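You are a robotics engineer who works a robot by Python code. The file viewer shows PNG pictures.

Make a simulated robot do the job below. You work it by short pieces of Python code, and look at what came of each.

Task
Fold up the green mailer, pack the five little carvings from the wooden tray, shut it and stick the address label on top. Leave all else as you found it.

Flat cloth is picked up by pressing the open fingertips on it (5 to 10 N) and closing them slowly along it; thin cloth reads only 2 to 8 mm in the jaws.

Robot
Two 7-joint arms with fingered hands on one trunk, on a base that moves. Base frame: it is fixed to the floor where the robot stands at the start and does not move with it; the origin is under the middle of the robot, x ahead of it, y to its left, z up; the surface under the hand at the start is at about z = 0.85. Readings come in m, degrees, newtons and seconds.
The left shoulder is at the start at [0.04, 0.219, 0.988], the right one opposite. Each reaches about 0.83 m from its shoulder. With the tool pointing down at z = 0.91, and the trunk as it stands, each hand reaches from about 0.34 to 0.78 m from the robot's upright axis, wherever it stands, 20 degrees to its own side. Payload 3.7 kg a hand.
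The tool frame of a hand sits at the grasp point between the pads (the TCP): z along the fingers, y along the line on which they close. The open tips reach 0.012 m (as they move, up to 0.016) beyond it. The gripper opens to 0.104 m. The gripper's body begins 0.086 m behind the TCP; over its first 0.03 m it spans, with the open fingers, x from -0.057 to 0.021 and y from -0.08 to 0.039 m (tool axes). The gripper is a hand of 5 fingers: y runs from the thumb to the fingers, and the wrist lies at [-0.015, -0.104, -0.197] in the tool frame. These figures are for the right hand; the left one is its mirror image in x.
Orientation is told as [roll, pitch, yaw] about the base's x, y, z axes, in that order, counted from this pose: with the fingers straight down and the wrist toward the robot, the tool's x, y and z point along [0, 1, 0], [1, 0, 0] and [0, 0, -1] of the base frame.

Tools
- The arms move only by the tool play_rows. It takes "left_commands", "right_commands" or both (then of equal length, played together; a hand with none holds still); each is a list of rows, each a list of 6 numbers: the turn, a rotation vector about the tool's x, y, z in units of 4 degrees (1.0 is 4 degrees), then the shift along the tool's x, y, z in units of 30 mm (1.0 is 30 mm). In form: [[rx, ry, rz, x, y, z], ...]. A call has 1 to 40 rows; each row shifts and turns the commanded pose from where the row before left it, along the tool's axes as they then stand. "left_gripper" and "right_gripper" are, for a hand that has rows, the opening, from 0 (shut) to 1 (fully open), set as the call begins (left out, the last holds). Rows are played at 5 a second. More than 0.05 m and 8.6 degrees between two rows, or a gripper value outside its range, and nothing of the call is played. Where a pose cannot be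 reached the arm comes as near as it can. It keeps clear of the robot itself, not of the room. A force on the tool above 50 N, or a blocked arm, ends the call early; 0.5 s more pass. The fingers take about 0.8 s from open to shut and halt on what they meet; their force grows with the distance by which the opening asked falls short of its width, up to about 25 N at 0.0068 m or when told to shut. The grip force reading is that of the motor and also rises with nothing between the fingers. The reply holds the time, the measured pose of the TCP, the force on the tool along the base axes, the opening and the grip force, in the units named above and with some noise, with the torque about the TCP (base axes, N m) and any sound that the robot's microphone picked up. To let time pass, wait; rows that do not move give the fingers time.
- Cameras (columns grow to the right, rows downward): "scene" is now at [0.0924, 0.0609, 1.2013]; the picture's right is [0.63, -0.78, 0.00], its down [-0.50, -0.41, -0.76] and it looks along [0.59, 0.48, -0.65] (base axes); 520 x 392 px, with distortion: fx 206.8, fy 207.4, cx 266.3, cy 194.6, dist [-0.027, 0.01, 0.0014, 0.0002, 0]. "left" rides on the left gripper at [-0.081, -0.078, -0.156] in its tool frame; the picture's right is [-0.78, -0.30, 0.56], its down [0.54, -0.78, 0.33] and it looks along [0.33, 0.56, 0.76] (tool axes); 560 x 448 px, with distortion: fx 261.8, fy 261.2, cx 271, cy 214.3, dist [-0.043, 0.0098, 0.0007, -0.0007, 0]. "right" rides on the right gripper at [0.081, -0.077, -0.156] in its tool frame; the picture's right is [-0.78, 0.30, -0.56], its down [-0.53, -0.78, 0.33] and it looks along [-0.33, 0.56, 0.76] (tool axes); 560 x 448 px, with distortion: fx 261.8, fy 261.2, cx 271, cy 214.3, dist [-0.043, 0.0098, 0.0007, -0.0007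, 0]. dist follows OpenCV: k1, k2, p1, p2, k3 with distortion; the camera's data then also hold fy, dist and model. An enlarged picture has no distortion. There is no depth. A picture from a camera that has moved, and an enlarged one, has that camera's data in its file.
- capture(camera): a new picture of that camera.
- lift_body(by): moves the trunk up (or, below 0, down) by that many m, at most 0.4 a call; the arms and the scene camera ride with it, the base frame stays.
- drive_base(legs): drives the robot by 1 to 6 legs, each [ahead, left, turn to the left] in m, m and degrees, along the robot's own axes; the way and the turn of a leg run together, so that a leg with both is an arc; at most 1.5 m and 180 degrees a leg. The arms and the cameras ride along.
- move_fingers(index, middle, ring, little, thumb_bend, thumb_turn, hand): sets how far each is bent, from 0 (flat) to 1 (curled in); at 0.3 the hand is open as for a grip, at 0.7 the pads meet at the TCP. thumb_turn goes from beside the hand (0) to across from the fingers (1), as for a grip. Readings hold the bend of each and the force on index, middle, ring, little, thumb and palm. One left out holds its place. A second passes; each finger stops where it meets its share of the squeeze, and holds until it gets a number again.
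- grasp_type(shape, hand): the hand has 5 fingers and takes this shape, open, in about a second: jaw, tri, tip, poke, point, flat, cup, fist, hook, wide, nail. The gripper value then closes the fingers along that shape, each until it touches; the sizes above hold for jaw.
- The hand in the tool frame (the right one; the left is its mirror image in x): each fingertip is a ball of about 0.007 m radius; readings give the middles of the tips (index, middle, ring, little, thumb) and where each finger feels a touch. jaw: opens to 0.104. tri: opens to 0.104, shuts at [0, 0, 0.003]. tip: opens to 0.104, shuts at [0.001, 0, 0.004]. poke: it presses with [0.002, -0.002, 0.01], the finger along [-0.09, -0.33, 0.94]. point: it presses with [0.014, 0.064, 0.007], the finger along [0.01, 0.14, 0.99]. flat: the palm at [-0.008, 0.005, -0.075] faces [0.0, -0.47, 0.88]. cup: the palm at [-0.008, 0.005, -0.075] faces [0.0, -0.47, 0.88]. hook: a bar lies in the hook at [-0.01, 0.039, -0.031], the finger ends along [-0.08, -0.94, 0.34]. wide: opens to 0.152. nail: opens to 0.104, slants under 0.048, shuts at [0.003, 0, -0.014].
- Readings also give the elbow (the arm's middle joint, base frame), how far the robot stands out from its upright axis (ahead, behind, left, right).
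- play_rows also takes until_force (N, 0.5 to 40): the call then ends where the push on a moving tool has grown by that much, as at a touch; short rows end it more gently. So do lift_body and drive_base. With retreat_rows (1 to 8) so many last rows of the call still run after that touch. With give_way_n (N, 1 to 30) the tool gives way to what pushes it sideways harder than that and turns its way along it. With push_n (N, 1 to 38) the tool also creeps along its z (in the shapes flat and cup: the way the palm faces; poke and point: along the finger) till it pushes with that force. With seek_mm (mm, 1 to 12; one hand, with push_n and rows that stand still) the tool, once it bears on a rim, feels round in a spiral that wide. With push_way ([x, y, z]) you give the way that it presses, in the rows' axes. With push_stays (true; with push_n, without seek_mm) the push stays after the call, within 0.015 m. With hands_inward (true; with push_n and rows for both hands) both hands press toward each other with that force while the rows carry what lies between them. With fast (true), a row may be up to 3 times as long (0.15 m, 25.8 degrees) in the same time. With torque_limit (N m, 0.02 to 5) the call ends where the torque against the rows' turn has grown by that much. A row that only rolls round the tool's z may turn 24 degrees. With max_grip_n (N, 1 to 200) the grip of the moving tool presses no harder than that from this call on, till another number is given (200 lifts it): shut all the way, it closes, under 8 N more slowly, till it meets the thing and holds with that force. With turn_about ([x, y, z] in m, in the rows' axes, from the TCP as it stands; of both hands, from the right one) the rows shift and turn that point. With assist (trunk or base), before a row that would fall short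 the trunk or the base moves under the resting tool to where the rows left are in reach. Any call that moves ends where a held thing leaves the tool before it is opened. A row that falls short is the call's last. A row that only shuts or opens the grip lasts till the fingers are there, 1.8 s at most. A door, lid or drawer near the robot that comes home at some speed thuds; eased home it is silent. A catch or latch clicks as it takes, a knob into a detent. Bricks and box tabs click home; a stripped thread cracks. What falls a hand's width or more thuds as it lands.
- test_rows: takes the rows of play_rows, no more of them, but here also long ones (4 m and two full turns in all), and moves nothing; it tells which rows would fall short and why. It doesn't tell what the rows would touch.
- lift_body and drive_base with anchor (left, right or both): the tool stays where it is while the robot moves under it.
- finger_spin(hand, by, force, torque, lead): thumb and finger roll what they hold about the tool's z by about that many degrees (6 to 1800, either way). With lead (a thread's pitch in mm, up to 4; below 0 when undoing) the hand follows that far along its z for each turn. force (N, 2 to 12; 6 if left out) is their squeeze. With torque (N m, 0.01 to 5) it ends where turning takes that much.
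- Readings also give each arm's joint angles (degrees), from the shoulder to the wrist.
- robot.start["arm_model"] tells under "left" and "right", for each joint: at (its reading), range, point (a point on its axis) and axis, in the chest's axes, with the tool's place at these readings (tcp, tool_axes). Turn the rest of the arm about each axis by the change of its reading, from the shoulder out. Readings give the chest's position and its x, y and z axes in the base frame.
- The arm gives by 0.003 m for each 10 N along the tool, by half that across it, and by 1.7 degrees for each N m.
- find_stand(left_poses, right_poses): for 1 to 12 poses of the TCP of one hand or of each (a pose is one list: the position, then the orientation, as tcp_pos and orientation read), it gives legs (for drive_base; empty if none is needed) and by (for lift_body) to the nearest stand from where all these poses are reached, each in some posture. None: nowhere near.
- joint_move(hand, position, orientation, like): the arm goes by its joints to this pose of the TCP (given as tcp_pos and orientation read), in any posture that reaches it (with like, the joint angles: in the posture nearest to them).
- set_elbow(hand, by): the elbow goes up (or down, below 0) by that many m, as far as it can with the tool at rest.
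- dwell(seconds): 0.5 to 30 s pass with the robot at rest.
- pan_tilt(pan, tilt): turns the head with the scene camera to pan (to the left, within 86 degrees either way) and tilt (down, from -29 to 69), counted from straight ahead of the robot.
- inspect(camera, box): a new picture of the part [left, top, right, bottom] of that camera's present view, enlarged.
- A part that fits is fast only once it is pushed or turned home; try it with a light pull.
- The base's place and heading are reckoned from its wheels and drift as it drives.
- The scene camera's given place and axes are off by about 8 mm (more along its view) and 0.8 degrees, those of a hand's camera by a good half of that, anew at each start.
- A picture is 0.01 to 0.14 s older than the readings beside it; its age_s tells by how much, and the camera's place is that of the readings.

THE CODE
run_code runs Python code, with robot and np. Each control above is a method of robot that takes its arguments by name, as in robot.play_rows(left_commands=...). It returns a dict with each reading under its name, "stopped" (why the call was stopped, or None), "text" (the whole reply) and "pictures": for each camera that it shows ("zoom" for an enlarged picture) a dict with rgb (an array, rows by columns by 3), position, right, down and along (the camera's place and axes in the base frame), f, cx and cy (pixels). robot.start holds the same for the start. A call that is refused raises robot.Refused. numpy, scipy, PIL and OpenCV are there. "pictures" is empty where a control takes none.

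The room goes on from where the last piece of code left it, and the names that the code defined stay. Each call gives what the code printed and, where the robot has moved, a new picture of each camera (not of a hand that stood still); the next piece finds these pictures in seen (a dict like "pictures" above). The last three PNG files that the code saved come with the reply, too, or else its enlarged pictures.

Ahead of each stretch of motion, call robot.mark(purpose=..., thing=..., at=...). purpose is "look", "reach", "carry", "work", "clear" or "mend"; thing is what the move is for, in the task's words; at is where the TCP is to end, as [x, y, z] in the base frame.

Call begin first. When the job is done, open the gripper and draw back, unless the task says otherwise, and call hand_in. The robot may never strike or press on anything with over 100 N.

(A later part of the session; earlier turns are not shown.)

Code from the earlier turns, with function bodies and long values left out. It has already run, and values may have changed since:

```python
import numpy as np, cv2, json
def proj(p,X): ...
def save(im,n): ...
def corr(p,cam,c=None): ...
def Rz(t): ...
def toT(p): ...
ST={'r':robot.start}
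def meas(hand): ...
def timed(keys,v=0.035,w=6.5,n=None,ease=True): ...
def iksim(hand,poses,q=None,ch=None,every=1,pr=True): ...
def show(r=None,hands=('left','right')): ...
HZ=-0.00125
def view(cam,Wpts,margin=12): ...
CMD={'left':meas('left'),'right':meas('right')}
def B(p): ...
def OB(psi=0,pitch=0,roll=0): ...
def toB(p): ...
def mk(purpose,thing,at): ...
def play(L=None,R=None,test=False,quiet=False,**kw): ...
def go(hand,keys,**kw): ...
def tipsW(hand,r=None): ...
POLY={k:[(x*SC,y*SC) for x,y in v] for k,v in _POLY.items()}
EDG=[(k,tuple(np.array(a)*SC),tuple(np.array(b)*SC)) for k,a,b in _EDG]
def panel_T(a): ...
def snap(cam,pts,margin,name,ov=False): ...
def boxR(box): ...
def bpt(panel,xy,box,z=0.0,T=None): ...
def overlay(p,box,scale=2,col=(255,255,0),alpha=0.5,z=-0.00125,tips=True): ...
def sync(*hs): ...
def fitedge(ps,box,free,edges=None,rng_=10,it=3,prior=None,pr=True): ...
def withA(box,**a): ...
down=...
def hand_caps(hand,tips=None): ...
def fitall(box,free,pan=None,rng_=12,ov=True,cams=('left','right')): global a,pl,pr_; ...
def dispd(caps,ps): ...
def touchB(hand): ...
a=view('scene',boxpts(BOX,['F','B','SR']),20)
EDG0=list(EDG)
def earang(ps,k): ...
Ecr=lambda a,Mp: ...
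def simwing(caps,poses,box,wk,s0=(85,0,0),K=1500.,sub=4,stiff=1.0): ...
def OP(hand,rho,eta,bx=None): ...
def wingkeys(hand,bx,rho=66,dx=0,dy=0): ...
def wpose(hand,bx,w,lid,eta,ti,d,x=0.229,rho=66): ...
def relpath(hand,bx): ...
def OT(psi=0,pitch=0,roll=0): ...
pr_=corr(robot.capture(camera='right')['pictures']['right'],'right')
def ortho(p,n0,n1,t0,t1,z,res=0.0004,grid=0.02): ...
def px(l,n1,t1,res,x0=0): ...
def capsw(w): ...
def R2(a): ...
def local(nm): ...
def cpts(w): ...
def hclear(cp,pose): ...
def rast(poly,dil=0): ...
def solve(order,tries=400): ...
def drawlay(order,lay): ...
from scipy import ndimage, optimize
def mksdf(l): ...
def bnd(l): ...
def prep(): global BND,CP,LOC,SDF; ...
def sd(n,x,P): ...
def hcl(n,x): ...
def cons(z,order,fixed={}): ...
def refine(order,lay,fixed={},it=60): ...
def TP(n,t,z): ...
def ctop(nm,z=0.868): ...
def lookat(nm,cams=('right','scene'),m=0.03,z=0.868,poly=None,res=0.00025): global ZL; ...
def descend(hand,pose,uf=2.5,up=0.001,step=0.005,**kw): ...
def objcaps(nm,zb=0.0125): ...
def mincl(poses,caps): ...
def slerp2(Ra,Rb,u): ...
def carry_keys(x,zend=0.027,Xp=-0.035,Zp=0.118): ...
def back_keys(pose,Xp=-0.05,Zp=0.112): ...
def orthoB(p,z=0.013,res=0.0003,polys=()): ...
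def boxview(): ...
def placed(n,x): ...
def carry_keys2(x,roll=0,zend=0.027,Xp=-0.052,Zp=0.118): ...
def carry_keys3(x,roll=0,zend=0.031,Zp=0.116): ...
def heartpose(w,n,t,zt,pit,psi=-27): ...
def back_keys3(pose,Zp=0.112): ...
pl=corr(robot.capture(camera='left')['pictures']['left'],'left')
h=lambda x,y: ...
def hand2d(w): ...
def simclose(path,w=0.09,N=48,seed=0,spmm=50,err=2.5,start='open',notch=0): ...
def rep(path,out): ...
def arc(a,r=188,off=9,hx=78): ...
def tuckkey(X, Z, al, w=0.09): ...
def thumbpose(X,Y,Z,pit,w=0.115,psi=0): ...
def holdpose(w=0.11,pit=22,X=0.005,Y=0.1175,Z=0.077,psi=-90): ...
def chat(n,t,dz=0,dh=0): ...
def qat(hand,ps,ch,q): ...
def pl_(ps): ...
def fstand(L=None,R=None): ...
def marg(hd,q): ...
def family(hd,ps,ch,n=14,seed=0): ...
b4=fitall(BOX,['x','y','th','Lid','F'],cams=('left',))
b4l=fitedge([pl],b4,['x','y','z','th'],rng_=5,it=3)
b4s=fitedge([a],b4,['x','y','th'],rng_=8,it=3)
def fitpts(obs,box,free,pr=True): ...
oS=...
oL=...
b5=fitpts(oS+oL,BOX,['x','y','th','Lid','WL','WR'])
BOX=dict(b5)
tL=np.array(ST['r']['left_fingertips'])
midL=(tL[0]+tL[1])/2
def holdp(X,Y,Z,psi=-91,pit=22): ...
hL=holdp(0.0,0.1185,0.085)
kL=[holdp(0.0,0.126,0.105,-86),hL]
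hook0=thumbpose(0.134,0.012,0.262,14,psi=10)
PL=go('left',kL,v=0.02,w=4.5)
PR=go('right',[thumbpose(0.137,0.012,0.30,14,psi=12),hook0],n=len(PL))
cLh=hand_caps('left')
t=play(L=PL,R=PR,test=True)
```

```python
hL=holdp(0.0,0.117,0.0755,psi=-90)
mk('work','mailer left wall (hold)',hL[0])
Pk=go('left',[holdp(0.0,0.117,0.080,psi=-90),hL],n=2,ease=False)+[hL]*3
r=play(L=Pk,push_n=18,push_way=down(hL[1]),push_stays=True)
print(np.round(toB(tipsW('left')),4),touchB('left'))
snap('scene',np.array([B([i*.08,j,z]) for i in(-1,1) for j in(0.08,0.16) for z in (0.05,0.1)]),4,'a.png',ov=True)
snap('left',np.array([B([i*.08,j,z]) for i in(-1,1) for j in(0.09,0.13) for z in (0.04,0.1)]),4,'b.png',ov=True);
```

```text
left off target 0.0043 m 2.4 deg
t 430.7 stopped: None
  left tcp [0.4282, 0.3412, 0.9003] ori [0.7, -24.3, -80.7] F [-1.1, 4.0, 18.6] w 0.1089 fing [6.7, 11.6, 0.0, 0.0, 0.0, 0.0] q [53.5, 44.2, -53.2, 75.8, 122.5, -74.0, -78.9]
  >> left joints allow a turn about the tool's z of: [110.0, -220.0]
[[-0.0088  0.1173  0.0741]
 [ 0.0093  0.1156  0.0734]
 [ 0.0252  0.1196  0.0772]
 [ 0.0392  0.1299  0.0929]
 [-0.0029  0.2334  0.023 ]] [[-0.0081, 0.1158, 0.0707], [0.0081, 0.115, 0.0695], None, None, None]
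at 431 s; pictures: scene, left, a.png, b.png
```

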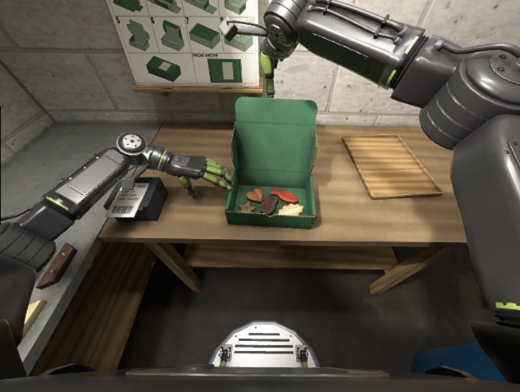

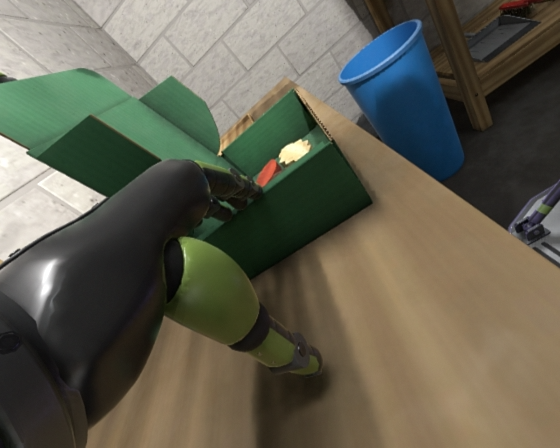

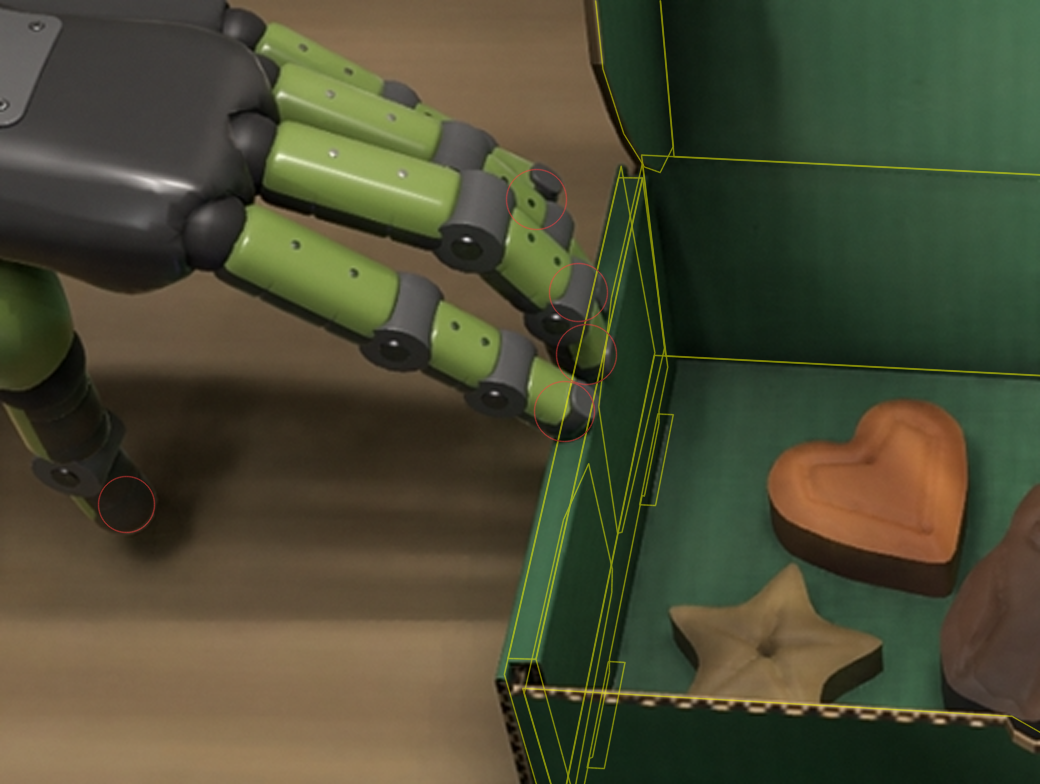

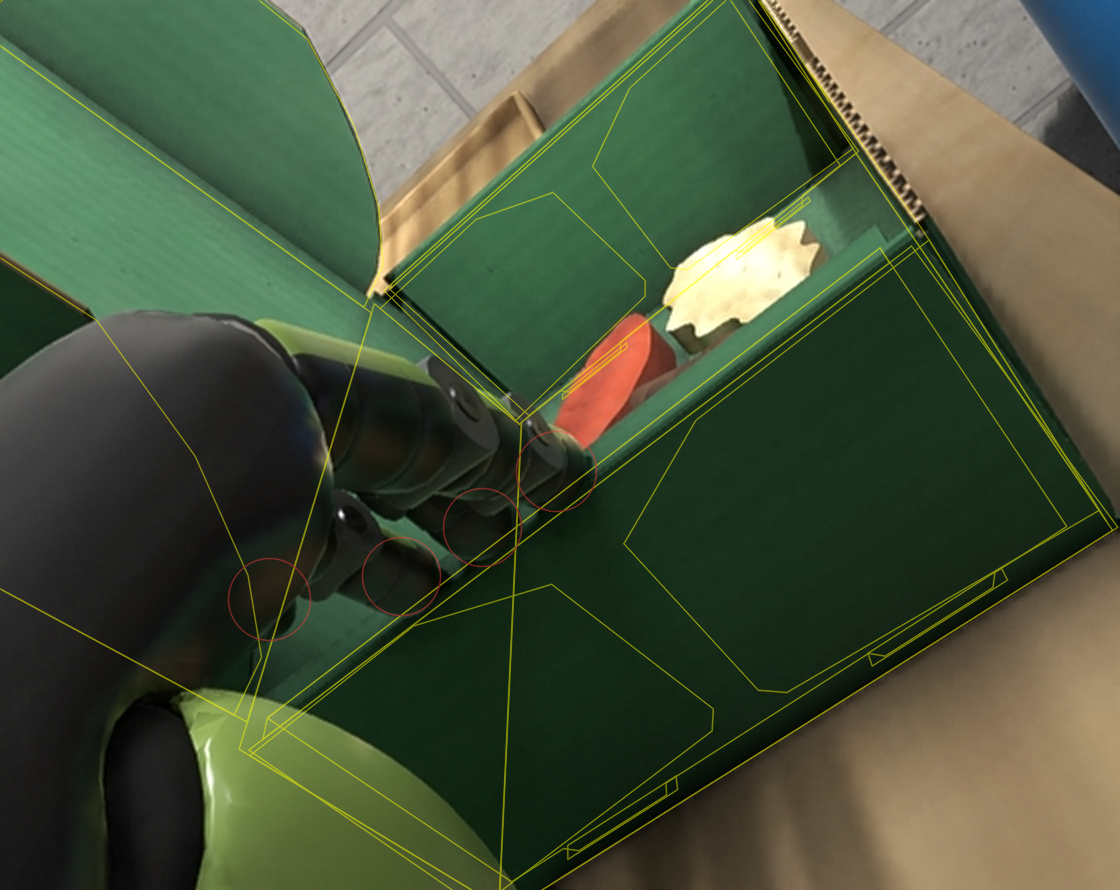

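```python
p=view('scene',np.array([B([x_,y_,z_]) for x_ in(0.0,0.085) for y_ in(0.085,0.135) for z_ in (0.06,0.12)]),1);save(cv2.resize(p['rgb'],None,fx=2,fy=2,interpolation=cv2.INTER_CUBIC),'a.png');zA=p
p=view('scene',np.array([B([x_,y_,z_]) for x_ in(0.0,0.085) for y_ in(-0.085,-0.135) for z_ in (0.06,0.12)]),1);save(cv2.resize(p['rgb'],None,fx=2,fy=2,interpolation=cv2.INTER_CUBIC),'b.png')
print(np.round(toB(p['position']),3))
for nm,pt in (('wall inner back',[0.072,0.1105,0.07]),('wall outer back',[0.072,0.119,0.07]),('wall inner mid',[0.009,0.1105,0.07]),('wall outer mid',[0.009,0.119,0.07]),('ball',[0.009,0.1156,0.0755]),('wingface',[0.009,0.108,0.0755])):
    print(nm,np.round((proj(zA,B(pt))[0]+.5)*2-.5))
```

```text
[-0.379 -0.006  0.517]
wall inner back [602. 352.]
wall outer back [545. 349.]
wall inner mid [533. 668.]
wall outer mid [473. 664.]
ball [492. 639.]
wingface [546. 642.]
at 431 s; pictures: a.png, b.png
```

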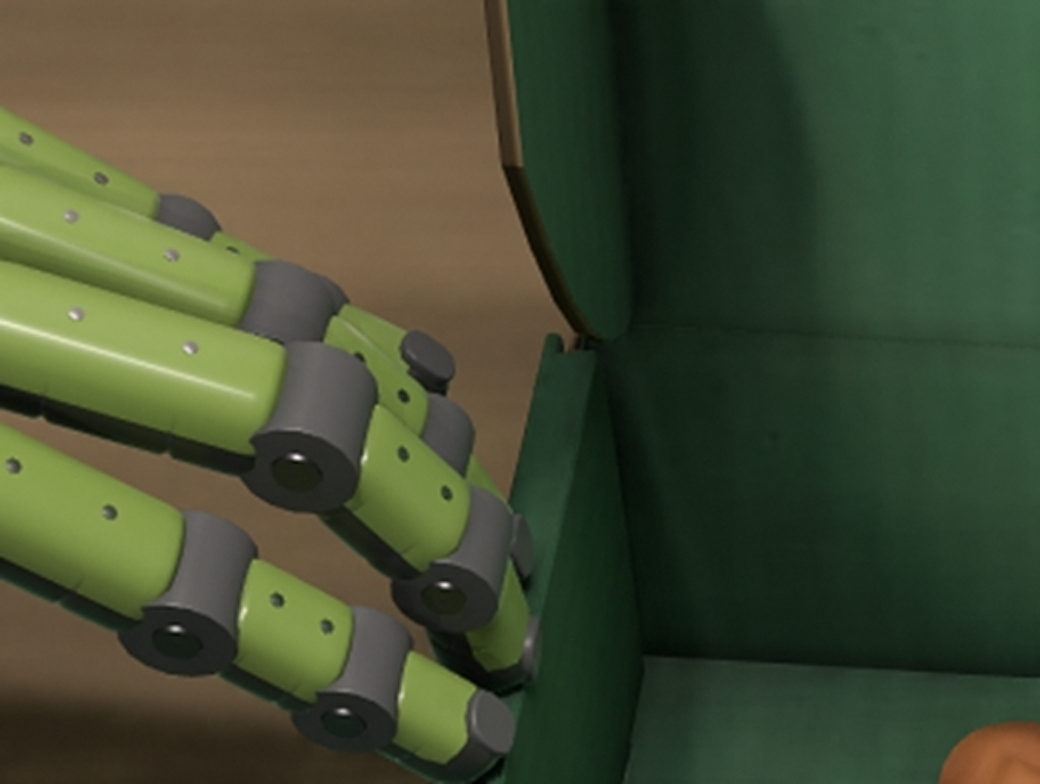

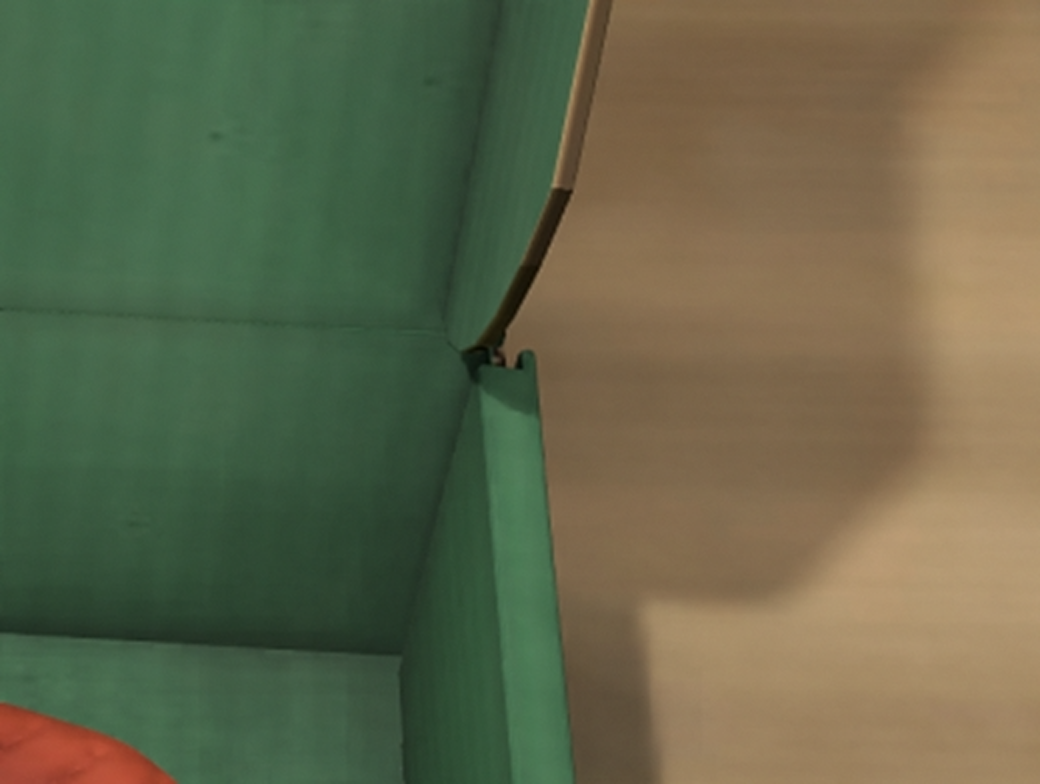

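```python
sync('right')
def arcp(a_,pit,Y=0.012,r_=195,psi=10): X,Z=arc(a_,r=r_,hx=77);return thumbpose(X/1000,Y,Z/1000,pit,psi=psi)
kR=[arcp(82,14),arcp(92,14),arcp(105,14),arcp(120,15),arcp(135,17),arcp(150,20),arcp(162,22)]
PR=go('right',kR,v=0.022,w=5);print(len(PR));iksim('right',PR,every=4)
t=play(R=PR,test=True)
if 'every row' in t['text']:
    mk('work','mailer lid',kR[-1][0])
    r=play(R=PR);show(r,['left'])
    print(np.round(toB(tipsW('right')),4),touchB('right'))
    snap('scene',np.array([B([x_,y_,z_]) for x_ in(-0.14,0.09) for y_ in(-0.13,0.13) for z_ in (0.0,0.14)]),4,'a.png');
```

```text
15
0 [103.  12. -87.  66.  60. -67.  54.] err 0.000 elbow [ 0.38 -0.1   1.24]
4 [101.  18. -81.  89.  54. -80.  65.] err 0.000 elbow [ 0.38 -0.14  1.23]
8 [ 99.  22. -83. 110.  49. -88.  80.] err 0.000 elbow [ 0.38 -0.16  1.22]
12 [ 94.  21. -89. 125.  37. -96.  94.] err 0.000 elbow [ 0.39 -0.15  1.19]
14 [ 89.  20. -92. 128.  30. -99.  97.] err 0.000 elbow [ 0.39 -0.15  1.16]
TEST 15 rows: every row is in reach
right fingertips at the last pose, as now bent (base frame): [[0.466, 0.211, 1.037], [0.473, 0.195, 1.037], [0.477, 0.18, 1.04], [0.472, 0.161, 1.058], [0.354, 0.166, 0.991]]
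  right off target 0.0037 m 0.4 deg
t 435.0 stopped: None
  right tcp [0.4098, 0.1855, 1.0109] ori [0.2, -21.8, 19.0] F [0.1, -0.4, 0.8] w 0.1166 fing [0.0, 0.0, 0.1, 0.0, 1.1, 0.1] q [101.1, 18.6, -102.5, 128.3, 35.9, -93.0, 107.9]
  >> right joints allow a turn about the tool's z of: [70.0, -70.0]
t 435.0 stopped: None
  left tcp [0.4298, 0.3384, 0.9018] ori [0.6, -24.5, -80.9] F [-0.6, 0.5, 17.1] w 0.1092 fing [5.3, 13.7, 0.0, 0.1, 0.0, 0.1] q [53.7, 43.9, -53.1, 75.7, 122.5, -74.1, -78.7]
  >> right joints allow a turn about the tool's z of: [70.0, -70.0]
[[ 0.0115  0.0412  0.1829]
 [ 0.0161  0.0237  0.1828]
 [ 0.0174  0.0075  0.1865]
 [ 0.0097 -0.0102  0.2039]
 [-0.1065  0.0155  0.1376]] [None, None, None, None, [-0.1126, 0.0174, 0.1286]]
at 435 s; pictures: scene, right, a.png
```

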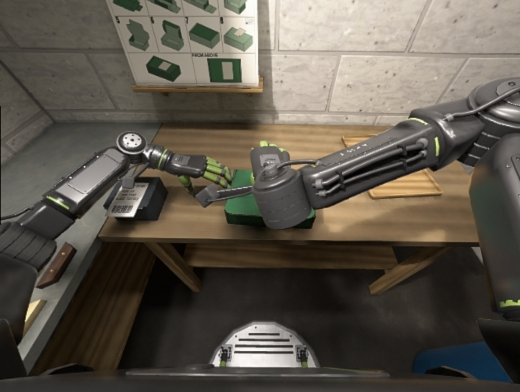

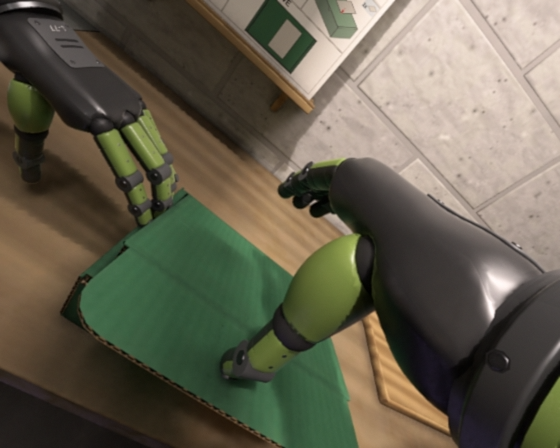

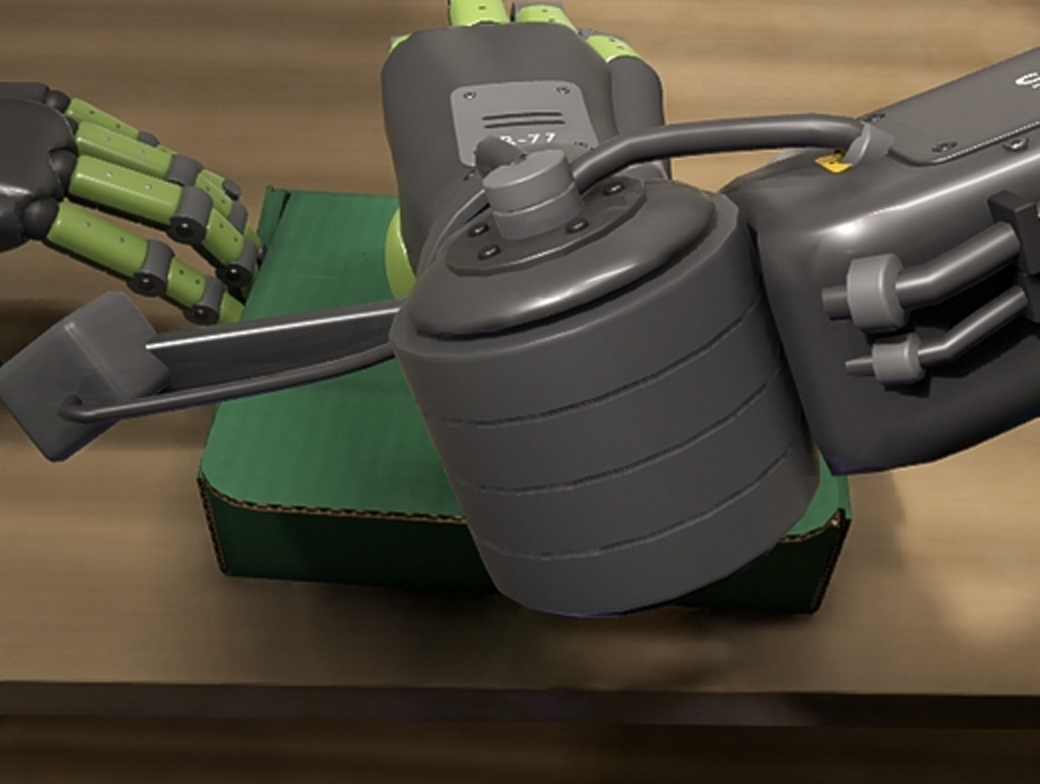

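```python
def grab():
    global pl,pr_
    pl=corr(robot.capture(camera='left')['pictures']['left'],'left');pr_=corr(robot.capture(camera='right')['pictures']['right'],'right')
def plain(p,n): save(cv2.resize(p['rgb'],None,fx=2,fy=2,interpolation=cv2.INTER_CUBIC),n)
grab();bx=withA(BOX,B=92,Lid=70,Flap=3)
save(overlay(pl,bx),'a.png');save(overlay(pr_,bx),'b.png');plain(pl,'c.png')
```

```text
at 435 s; pictures: a.png, b.png, c.png
```

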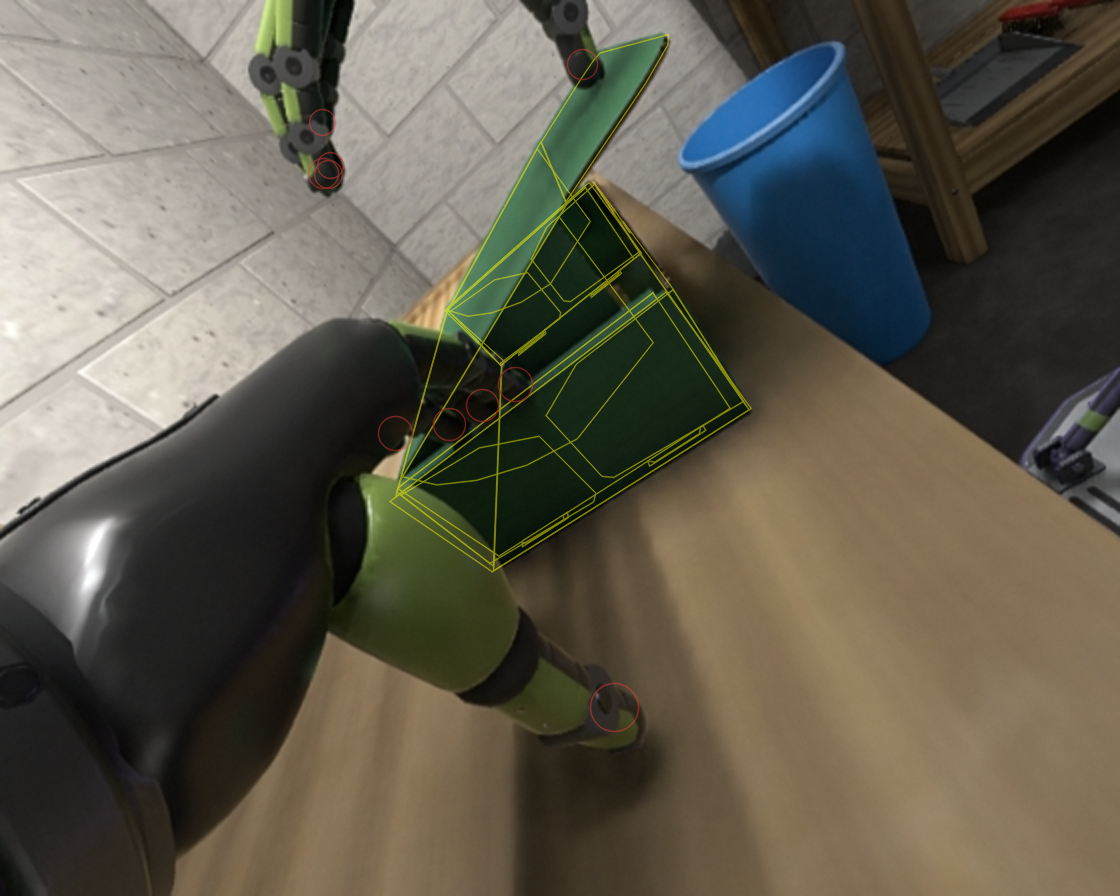

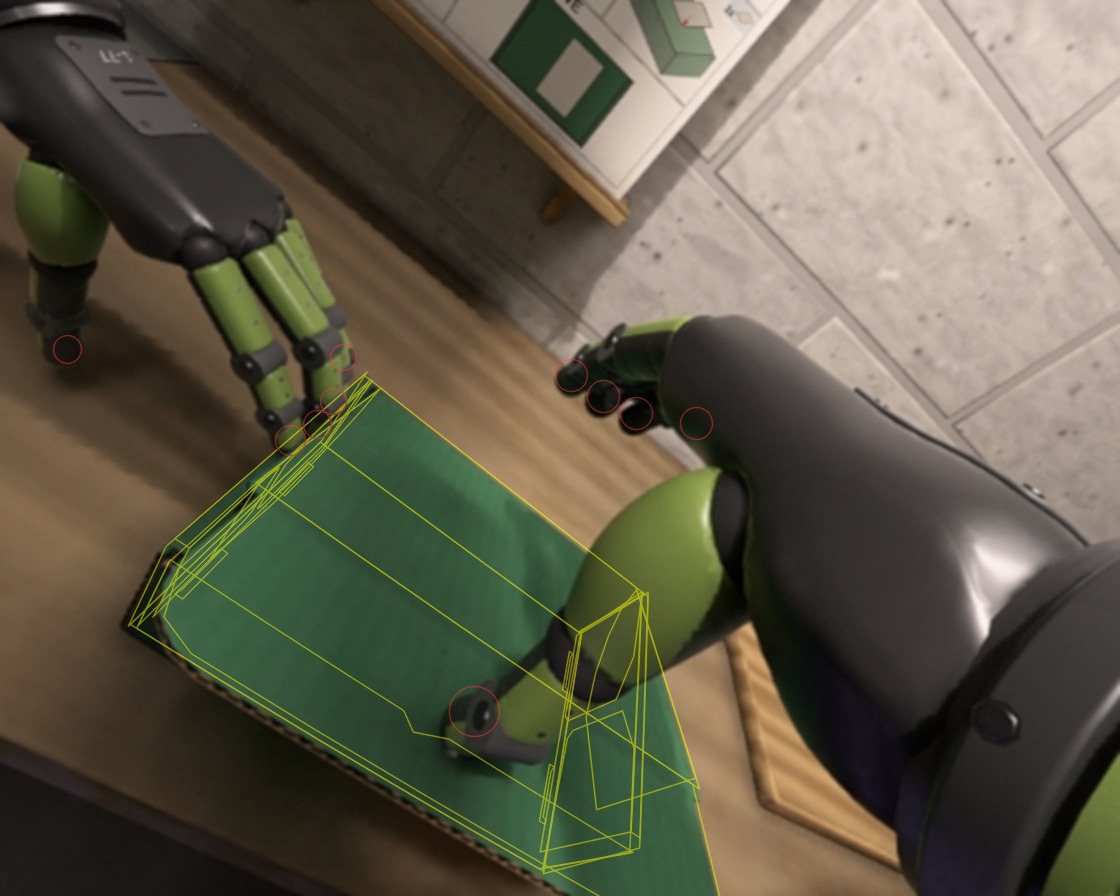

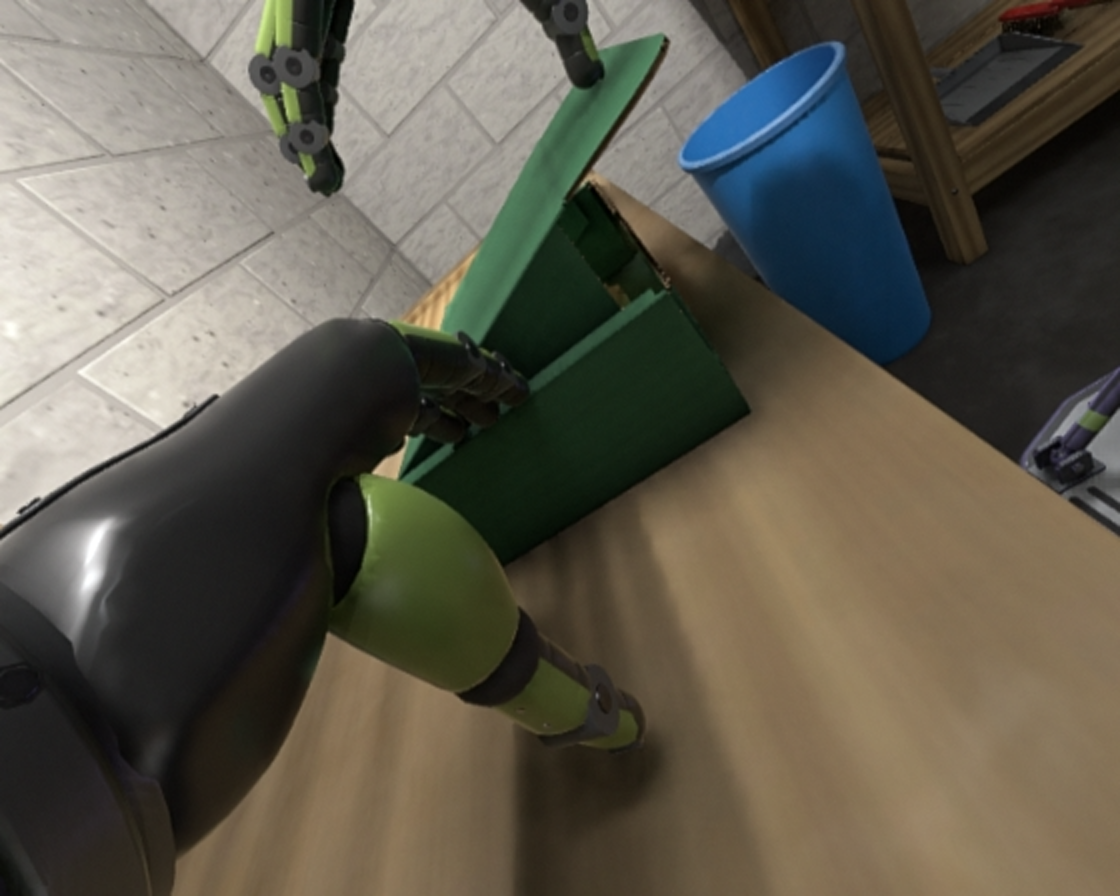

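```python
def tp_(X,Z,pit,Y=0.010,psi=10): return thumbpose(X/1000,Y,Z/1000,pit,psi=psi)
kR=[tp_(-114,104,24),tp_(-117,82,26),tp_(-117,63,28),tp_(-112,47,30),tp_(-104,36,31),tp_(-93,29,32)]
Pa=go('right',kR[:2],n=4,ease=False);PR=Pa+timed([Pa[-1]]+kR[2:],n=9,ease=False)+[kR[-1]]
t=play(R=PR,test=True);iksim('right',PR,every=4)
if 'every row' in t['text']:
    mk('work','mailer front flap',kR[-1][0])
    r=play(R=PR);show(r,['left'])
    print(np.round(toB(tipsW('right')),4),touchB('right'))
    grab();bx=withA(BOX,B=91,Lid=88.5,Flap=72,F=92);save(overlay(pl,bx),'a.png');save(overlay(pr_,bx),'b.png')
```

```text
TEST 14 rows: every row is in reach
right fingertips at the last pose, as now bent (base frame): [[0.469, 0.208, 0.95], [0.476, 0.192, 0.95], [0.479, 0.177, 0.953], [0.472, 0.157, 0.968], [0.367, 0.167, 0.883]]
0 [  97.   19. -101.  129.   31.  -95.  106.] err 0.000 elbow [ 0.39 -0.14  1.2 ]
4 [  78.   20.  -98.  130.   11. -102.   98.] err 0.000 elbow [ 0.38 -0.15  1.1 ]
8 [  59.   21.  -88.  128.   -8. -101.   84.] err 0.000 elbow [ 0.34 -0.16  1.01]
12 [ 42.  20. -75. 124. -19. -91.  70.] err 0.000 elbow [ 0.29 -0.17  0.94]
13 [ 38.  20. -72. 124. -21. -90.  67.] err 0.000 elbow [ 0.28 -0.17  0.93]
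  right off target 0.0083 m 1.7 deg
t 438.3 stopped: None
  right tcp [0.4131, 0.1841, 0.9204] ori [0.8, -30.5, 18.9] F [-7.8, -1.1, 11.9] w 0.1171 fing [0.1, 0.0, 0.0, 0.1, 12.5, 0.0] q [90.2, 14.4, -119.4, 125.4, 10.1, -96.0, 119.5]
  >> right joints allow a turn about the tool's z of: [60.0, -220.0]
t 438.3 stopped: None
  left tcp [0.427, 0.3394, 0.9032] ori [0.9, -24.3, -80.8] F [0.0, 0.3, 16.7] w 0.1099 fing [1.3, 16.1, 0.0, 0.0, 0.0, 0.0] q [53.6, 43.9, -53.2, 75.7, 122.3, -73.7, -78.7]
  >> right joints allow a turn about the tool's z of: [60.0, -220.0]
[[ 0.0104  0.0385  0.1011]
 [ 0.0151  0.0211  0.1012]
 [ 0.0159  0.0047  0.1044]
 [ 0.0057 -0.0136  0.12  ]
 [-0.1059  0.0136  0.0366]] [None, None, None, None, [-0.1008, 0.0136, 0.0341]]
at 438 s; pictures: scene, right, a.png, b.png
```

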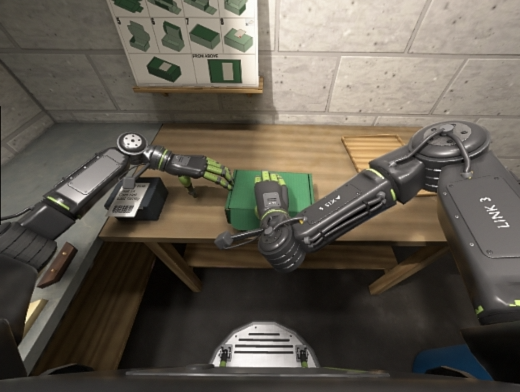

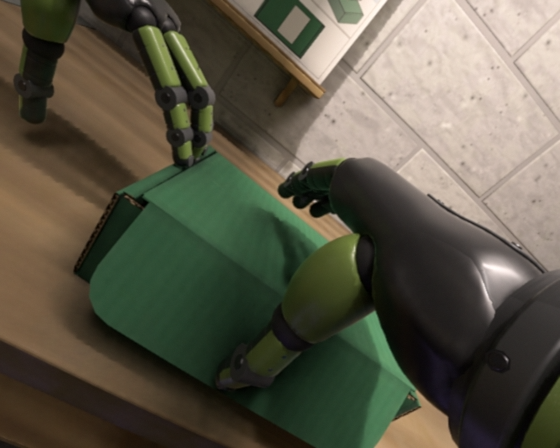

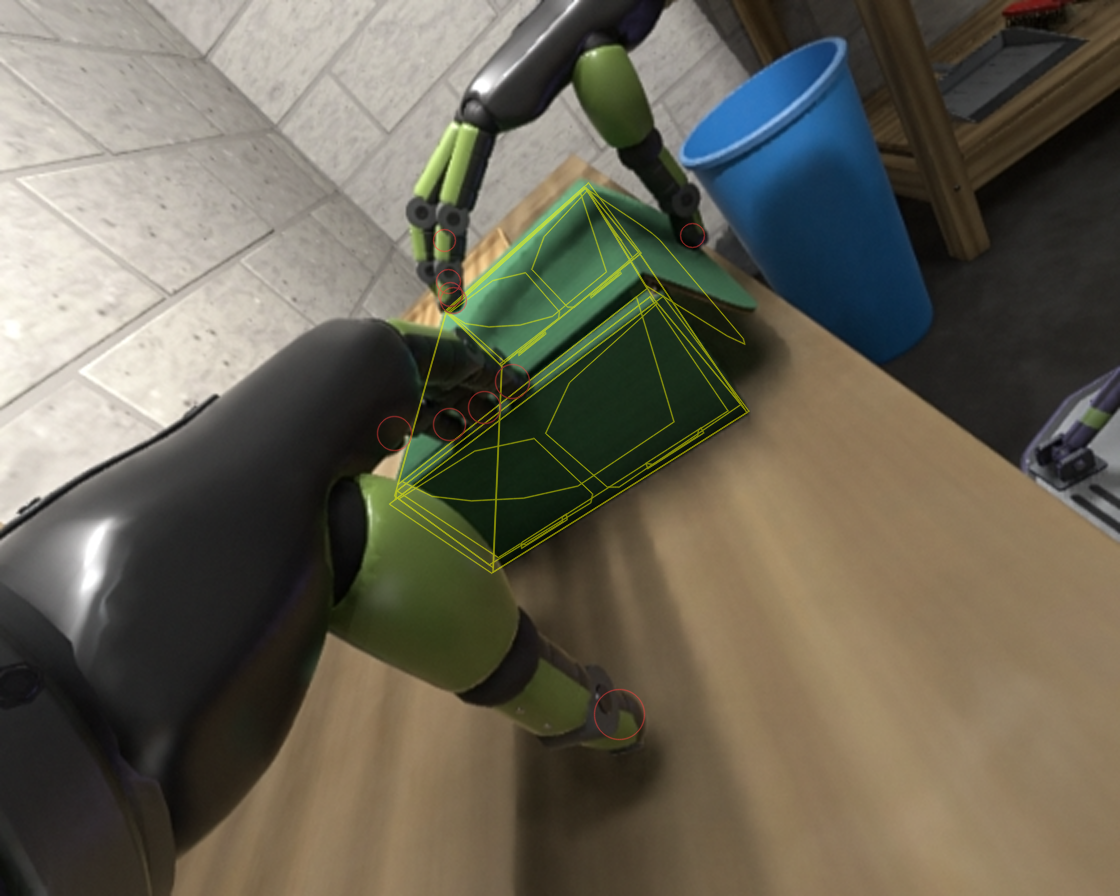

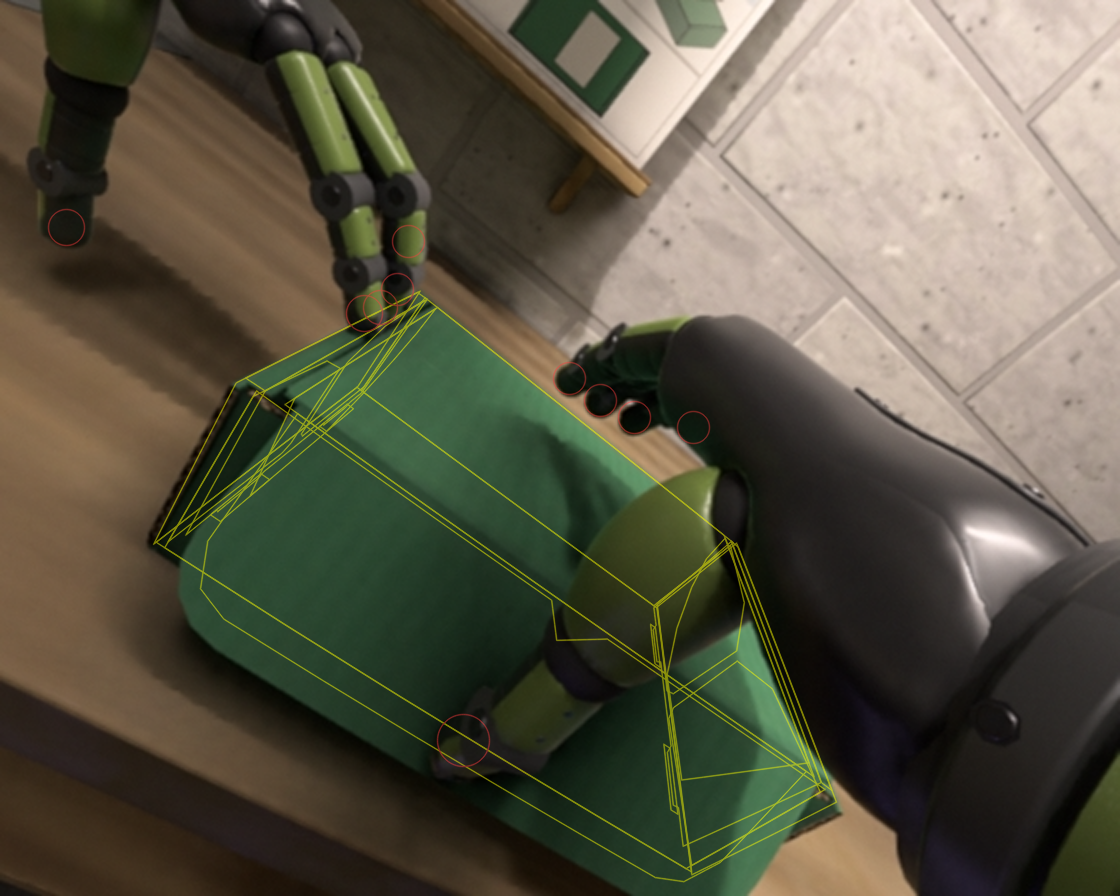

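```python
zL=view('left',np.array([B([x_,y_,z_]) for x_ in(-0.13,-0.04) for y_ in(0.0,0.12) for z_ in (0.0,0.09)]),3);plain(zL,'a.png')
zR=view('right',np.array([B([x_,y_,z_]) for x_ in(-0.12,-0.05) for y_ in(0.07,0.125) for z_ in (0.02,0.085)]),3);plain(zR,'b.png')
zL2=view('left',np.array([B([x_,y_,z_]) for x_ in(-0.09,-0.055) for y_ in(0.095,0.12) for z_ in (0.055,0.085)]),3);plain(zL2,'c.png')
print(r['right_mean force'] if 'right_mean force' in r else '',r['right_ft_torque'],r['left_ft_torque'],r['text'][-600:])
```

```text
[-0.27, 0.94, -0.01] [-1.03, -0.34, 0.05] 12], [-0.0277, 0.0653, -0.0028], [-0.0438, 0.062, -0.023], [0.0011, -0.0713, -0.0042]]
right_touch: [-, -, -, -, [0.0002, -0.0683, 0.0005]]
right_joint angles: [90.2, 14.4, -119.4, 125.4, 10.1, -96.0, 119.5]
right_elbow: [0.3863, -0.1171, 1.1602]
right joints allow a turn about the tool's z of: [60.0, -220.0]
trunk travel left (down, up): [-0.406, 0.066]
robot x, y, heading: [-0.0147, 0.0796, 12.6]
stands out: [0.56, 0.342, 0.504, 0.353]
chest position: [-0.0185, 0.0782, 1.1681]
chest axes: [[0.975, 0.2222, 0.0016], [-0.2222, 0.975, -0.0009], [-0.0018, 0.0005, 1.0]]
head pan, tilt: [0.0, 50.0]
at 438 s; pictures: a.png, b.png, c.png
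```

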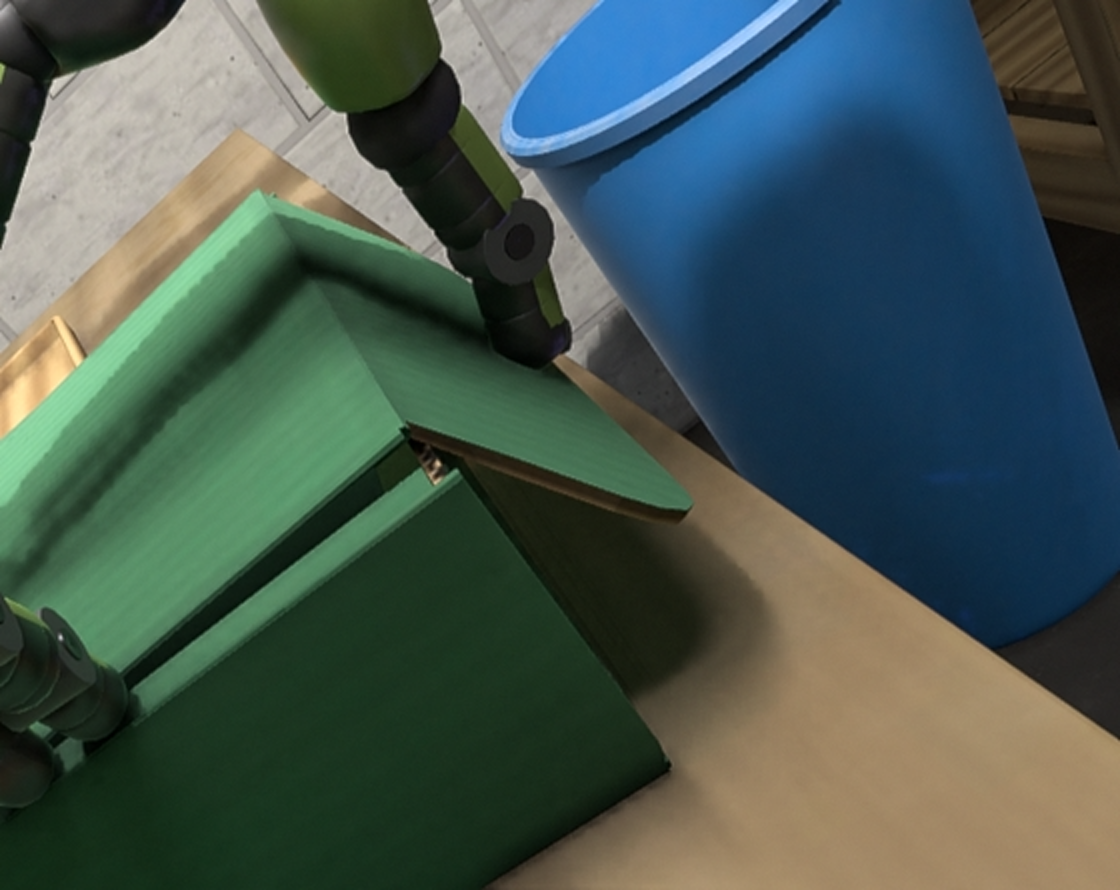

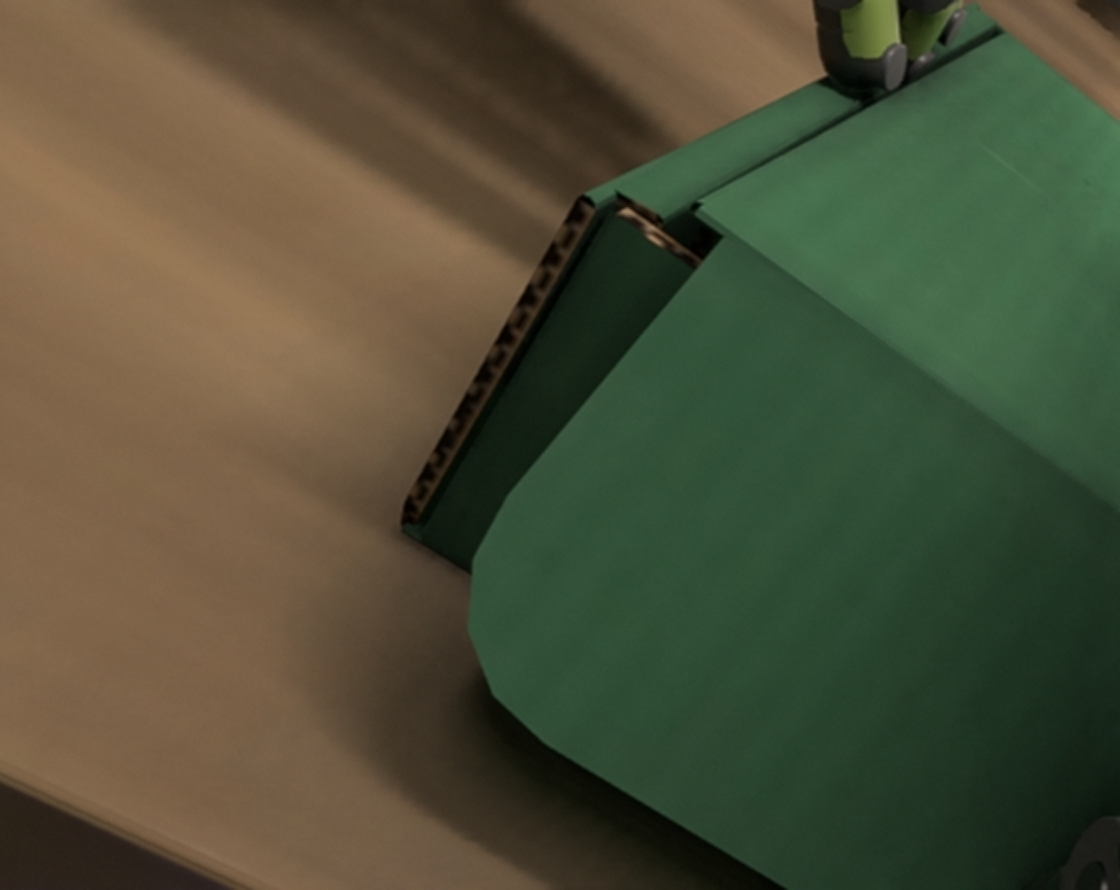

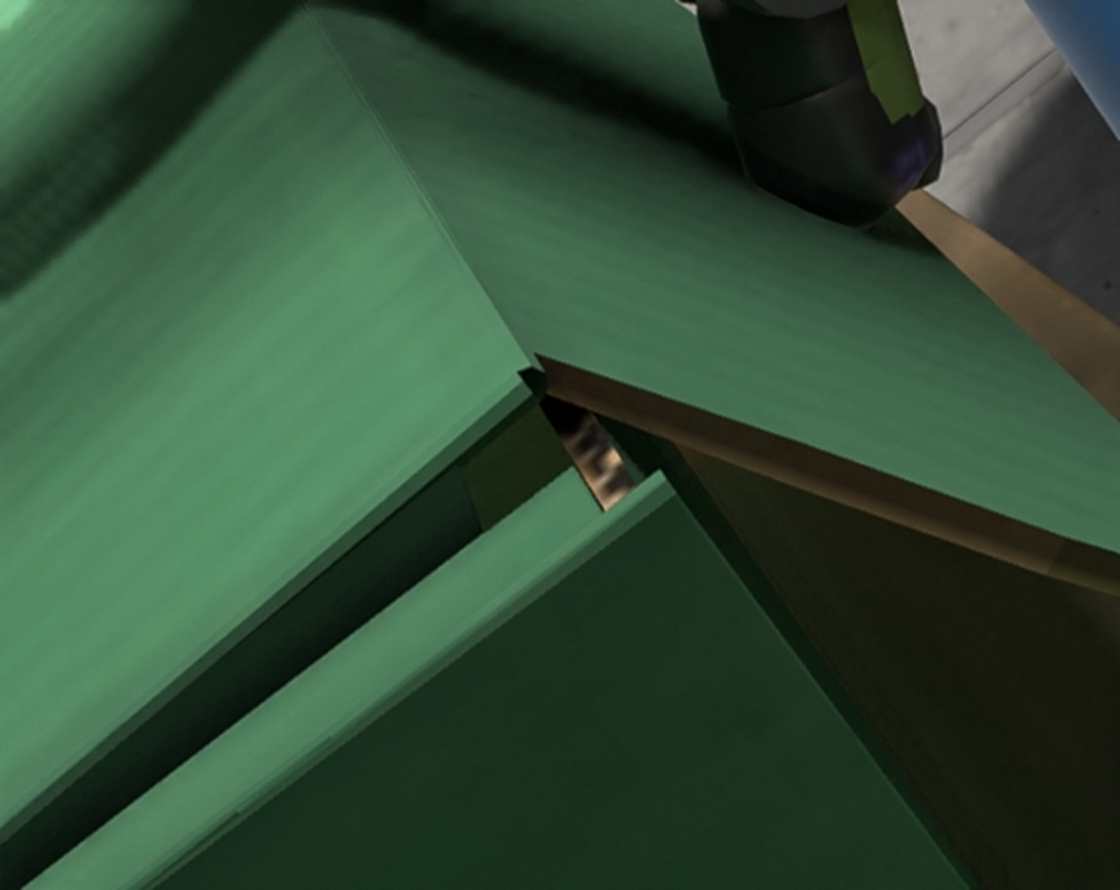

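```python
t_=0.00125
obs=[(zL,'Lid',(0.2931,0.1066,-0.0025),h(403,430)),(zL,'Lid',(0.2931,-0.1066,-0.0025),h(258,190)),(zL,'Flap',(0.3557,0.0851,-0.0025),h(692,503)),(zL,'Flap',(0.3382,0.1015,-0.0025),h(622,497)),
     (zL,'base',(-0.0769,0.119,-0.0025),h(669,768)),(zL,'SL',(-0.0769,0.1874,-0.0025),h(463,476)),
     (zR,'Lid',(0.2931,0.1066,-0.0025),h(700,206)),(zR,'Flap',(0.3557,0.0851,-0.0025),h(548,744)),(zR,'Flap',(0.3382,0.1015,-0.0025),h(508,497)),(zR,'base',(-0.0769,0.119,-0.0025),h(402,528)),(zR,'SL',(-0.0769,0.1874,-0.0025),h(583,196)),(zR,'Lid',(0.145,0.1066,-0.0025),h(1003,30))]
bx=fitpts(obs,withA(BOX,B=89,Lid=88,Flap=55,F=92),['x','y','th','B','Lid','Flap']);print({k:round(bx['a'][k],1) for k in('B','Lid','Flap')})
bxl=fitpts(obs[:6],withA(BOX,B=89,Lid=88,Flap=55,F=92),['x','z','B','Lid','Flap']);print({k:round(bxl['a'][k],1) for k in('B','Lid','Flap')})
def onflap(W,bx):
    T=panel_T(bx['a'])['Flap'];q=((W-bx['C'])@boxR(bx)-T[:3,3])@T[:3,:3];return np.round([q[0]-0.2931,q[1],q[2]],4)
P,R=meas('right');print('touch',onflap(P+R@np.array(ST['r']['right_touch'][4]),bx),'tip',onflap(tipsW('right')[4],bx),'model ball',onflap(P+R@(np.array(ST['r']['right_fingertips'][4])+[0,-0.002,0.002]),bx))
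save(overlay(zL,bx),'a.png');save(overlay(zR,bx),'b.png')
sync('right');print(toB(CMD['right'][0])-toB(P))
```

```text
{'x': np.float64(0.2), 'y': np.float64(0.1), 'th': np.float64(0.4), 'B': np.float64(3.5), 'Lid': np.float64(-3.2), 'Flap': np.float64(9.6)} C [0.4857 0.0603 0.8512] th 9.8 res mm [1.5 0.9 0.7 3.3 1.2 0.6 1.4 4.5 3.4 0.5 1.1 1.1]
{'B': np.float64(92.5), 'Lid': np.float64(84.8), 'Flap': np.float64(64.6)}
{'x': np.float64(-0.4), 'z': np.float64(1.0), 'B': np.float64(2.8), 'Lid': np.float64(-2.0), 'Flap': np.float64(8.1)} C [0.4851 0.0604 0.8522] th 9.4 res mm [0.8 0.3 0.5 3.3 0.8 0.8]
{'B': np.float64(91.8), 'Lid': np.float64(86.0), 'Flap': np.float64(63.1)}
touch [ 0.0481  0.0143 -0.0049] tip [ 0.0482  0.0143 -0.0106] model ball [ 0.051   0.0142 -0.0099]
[ 0.0056 -0.0003 -0.0033]
at 438 s; pictures: scene, a.png, b.png
```

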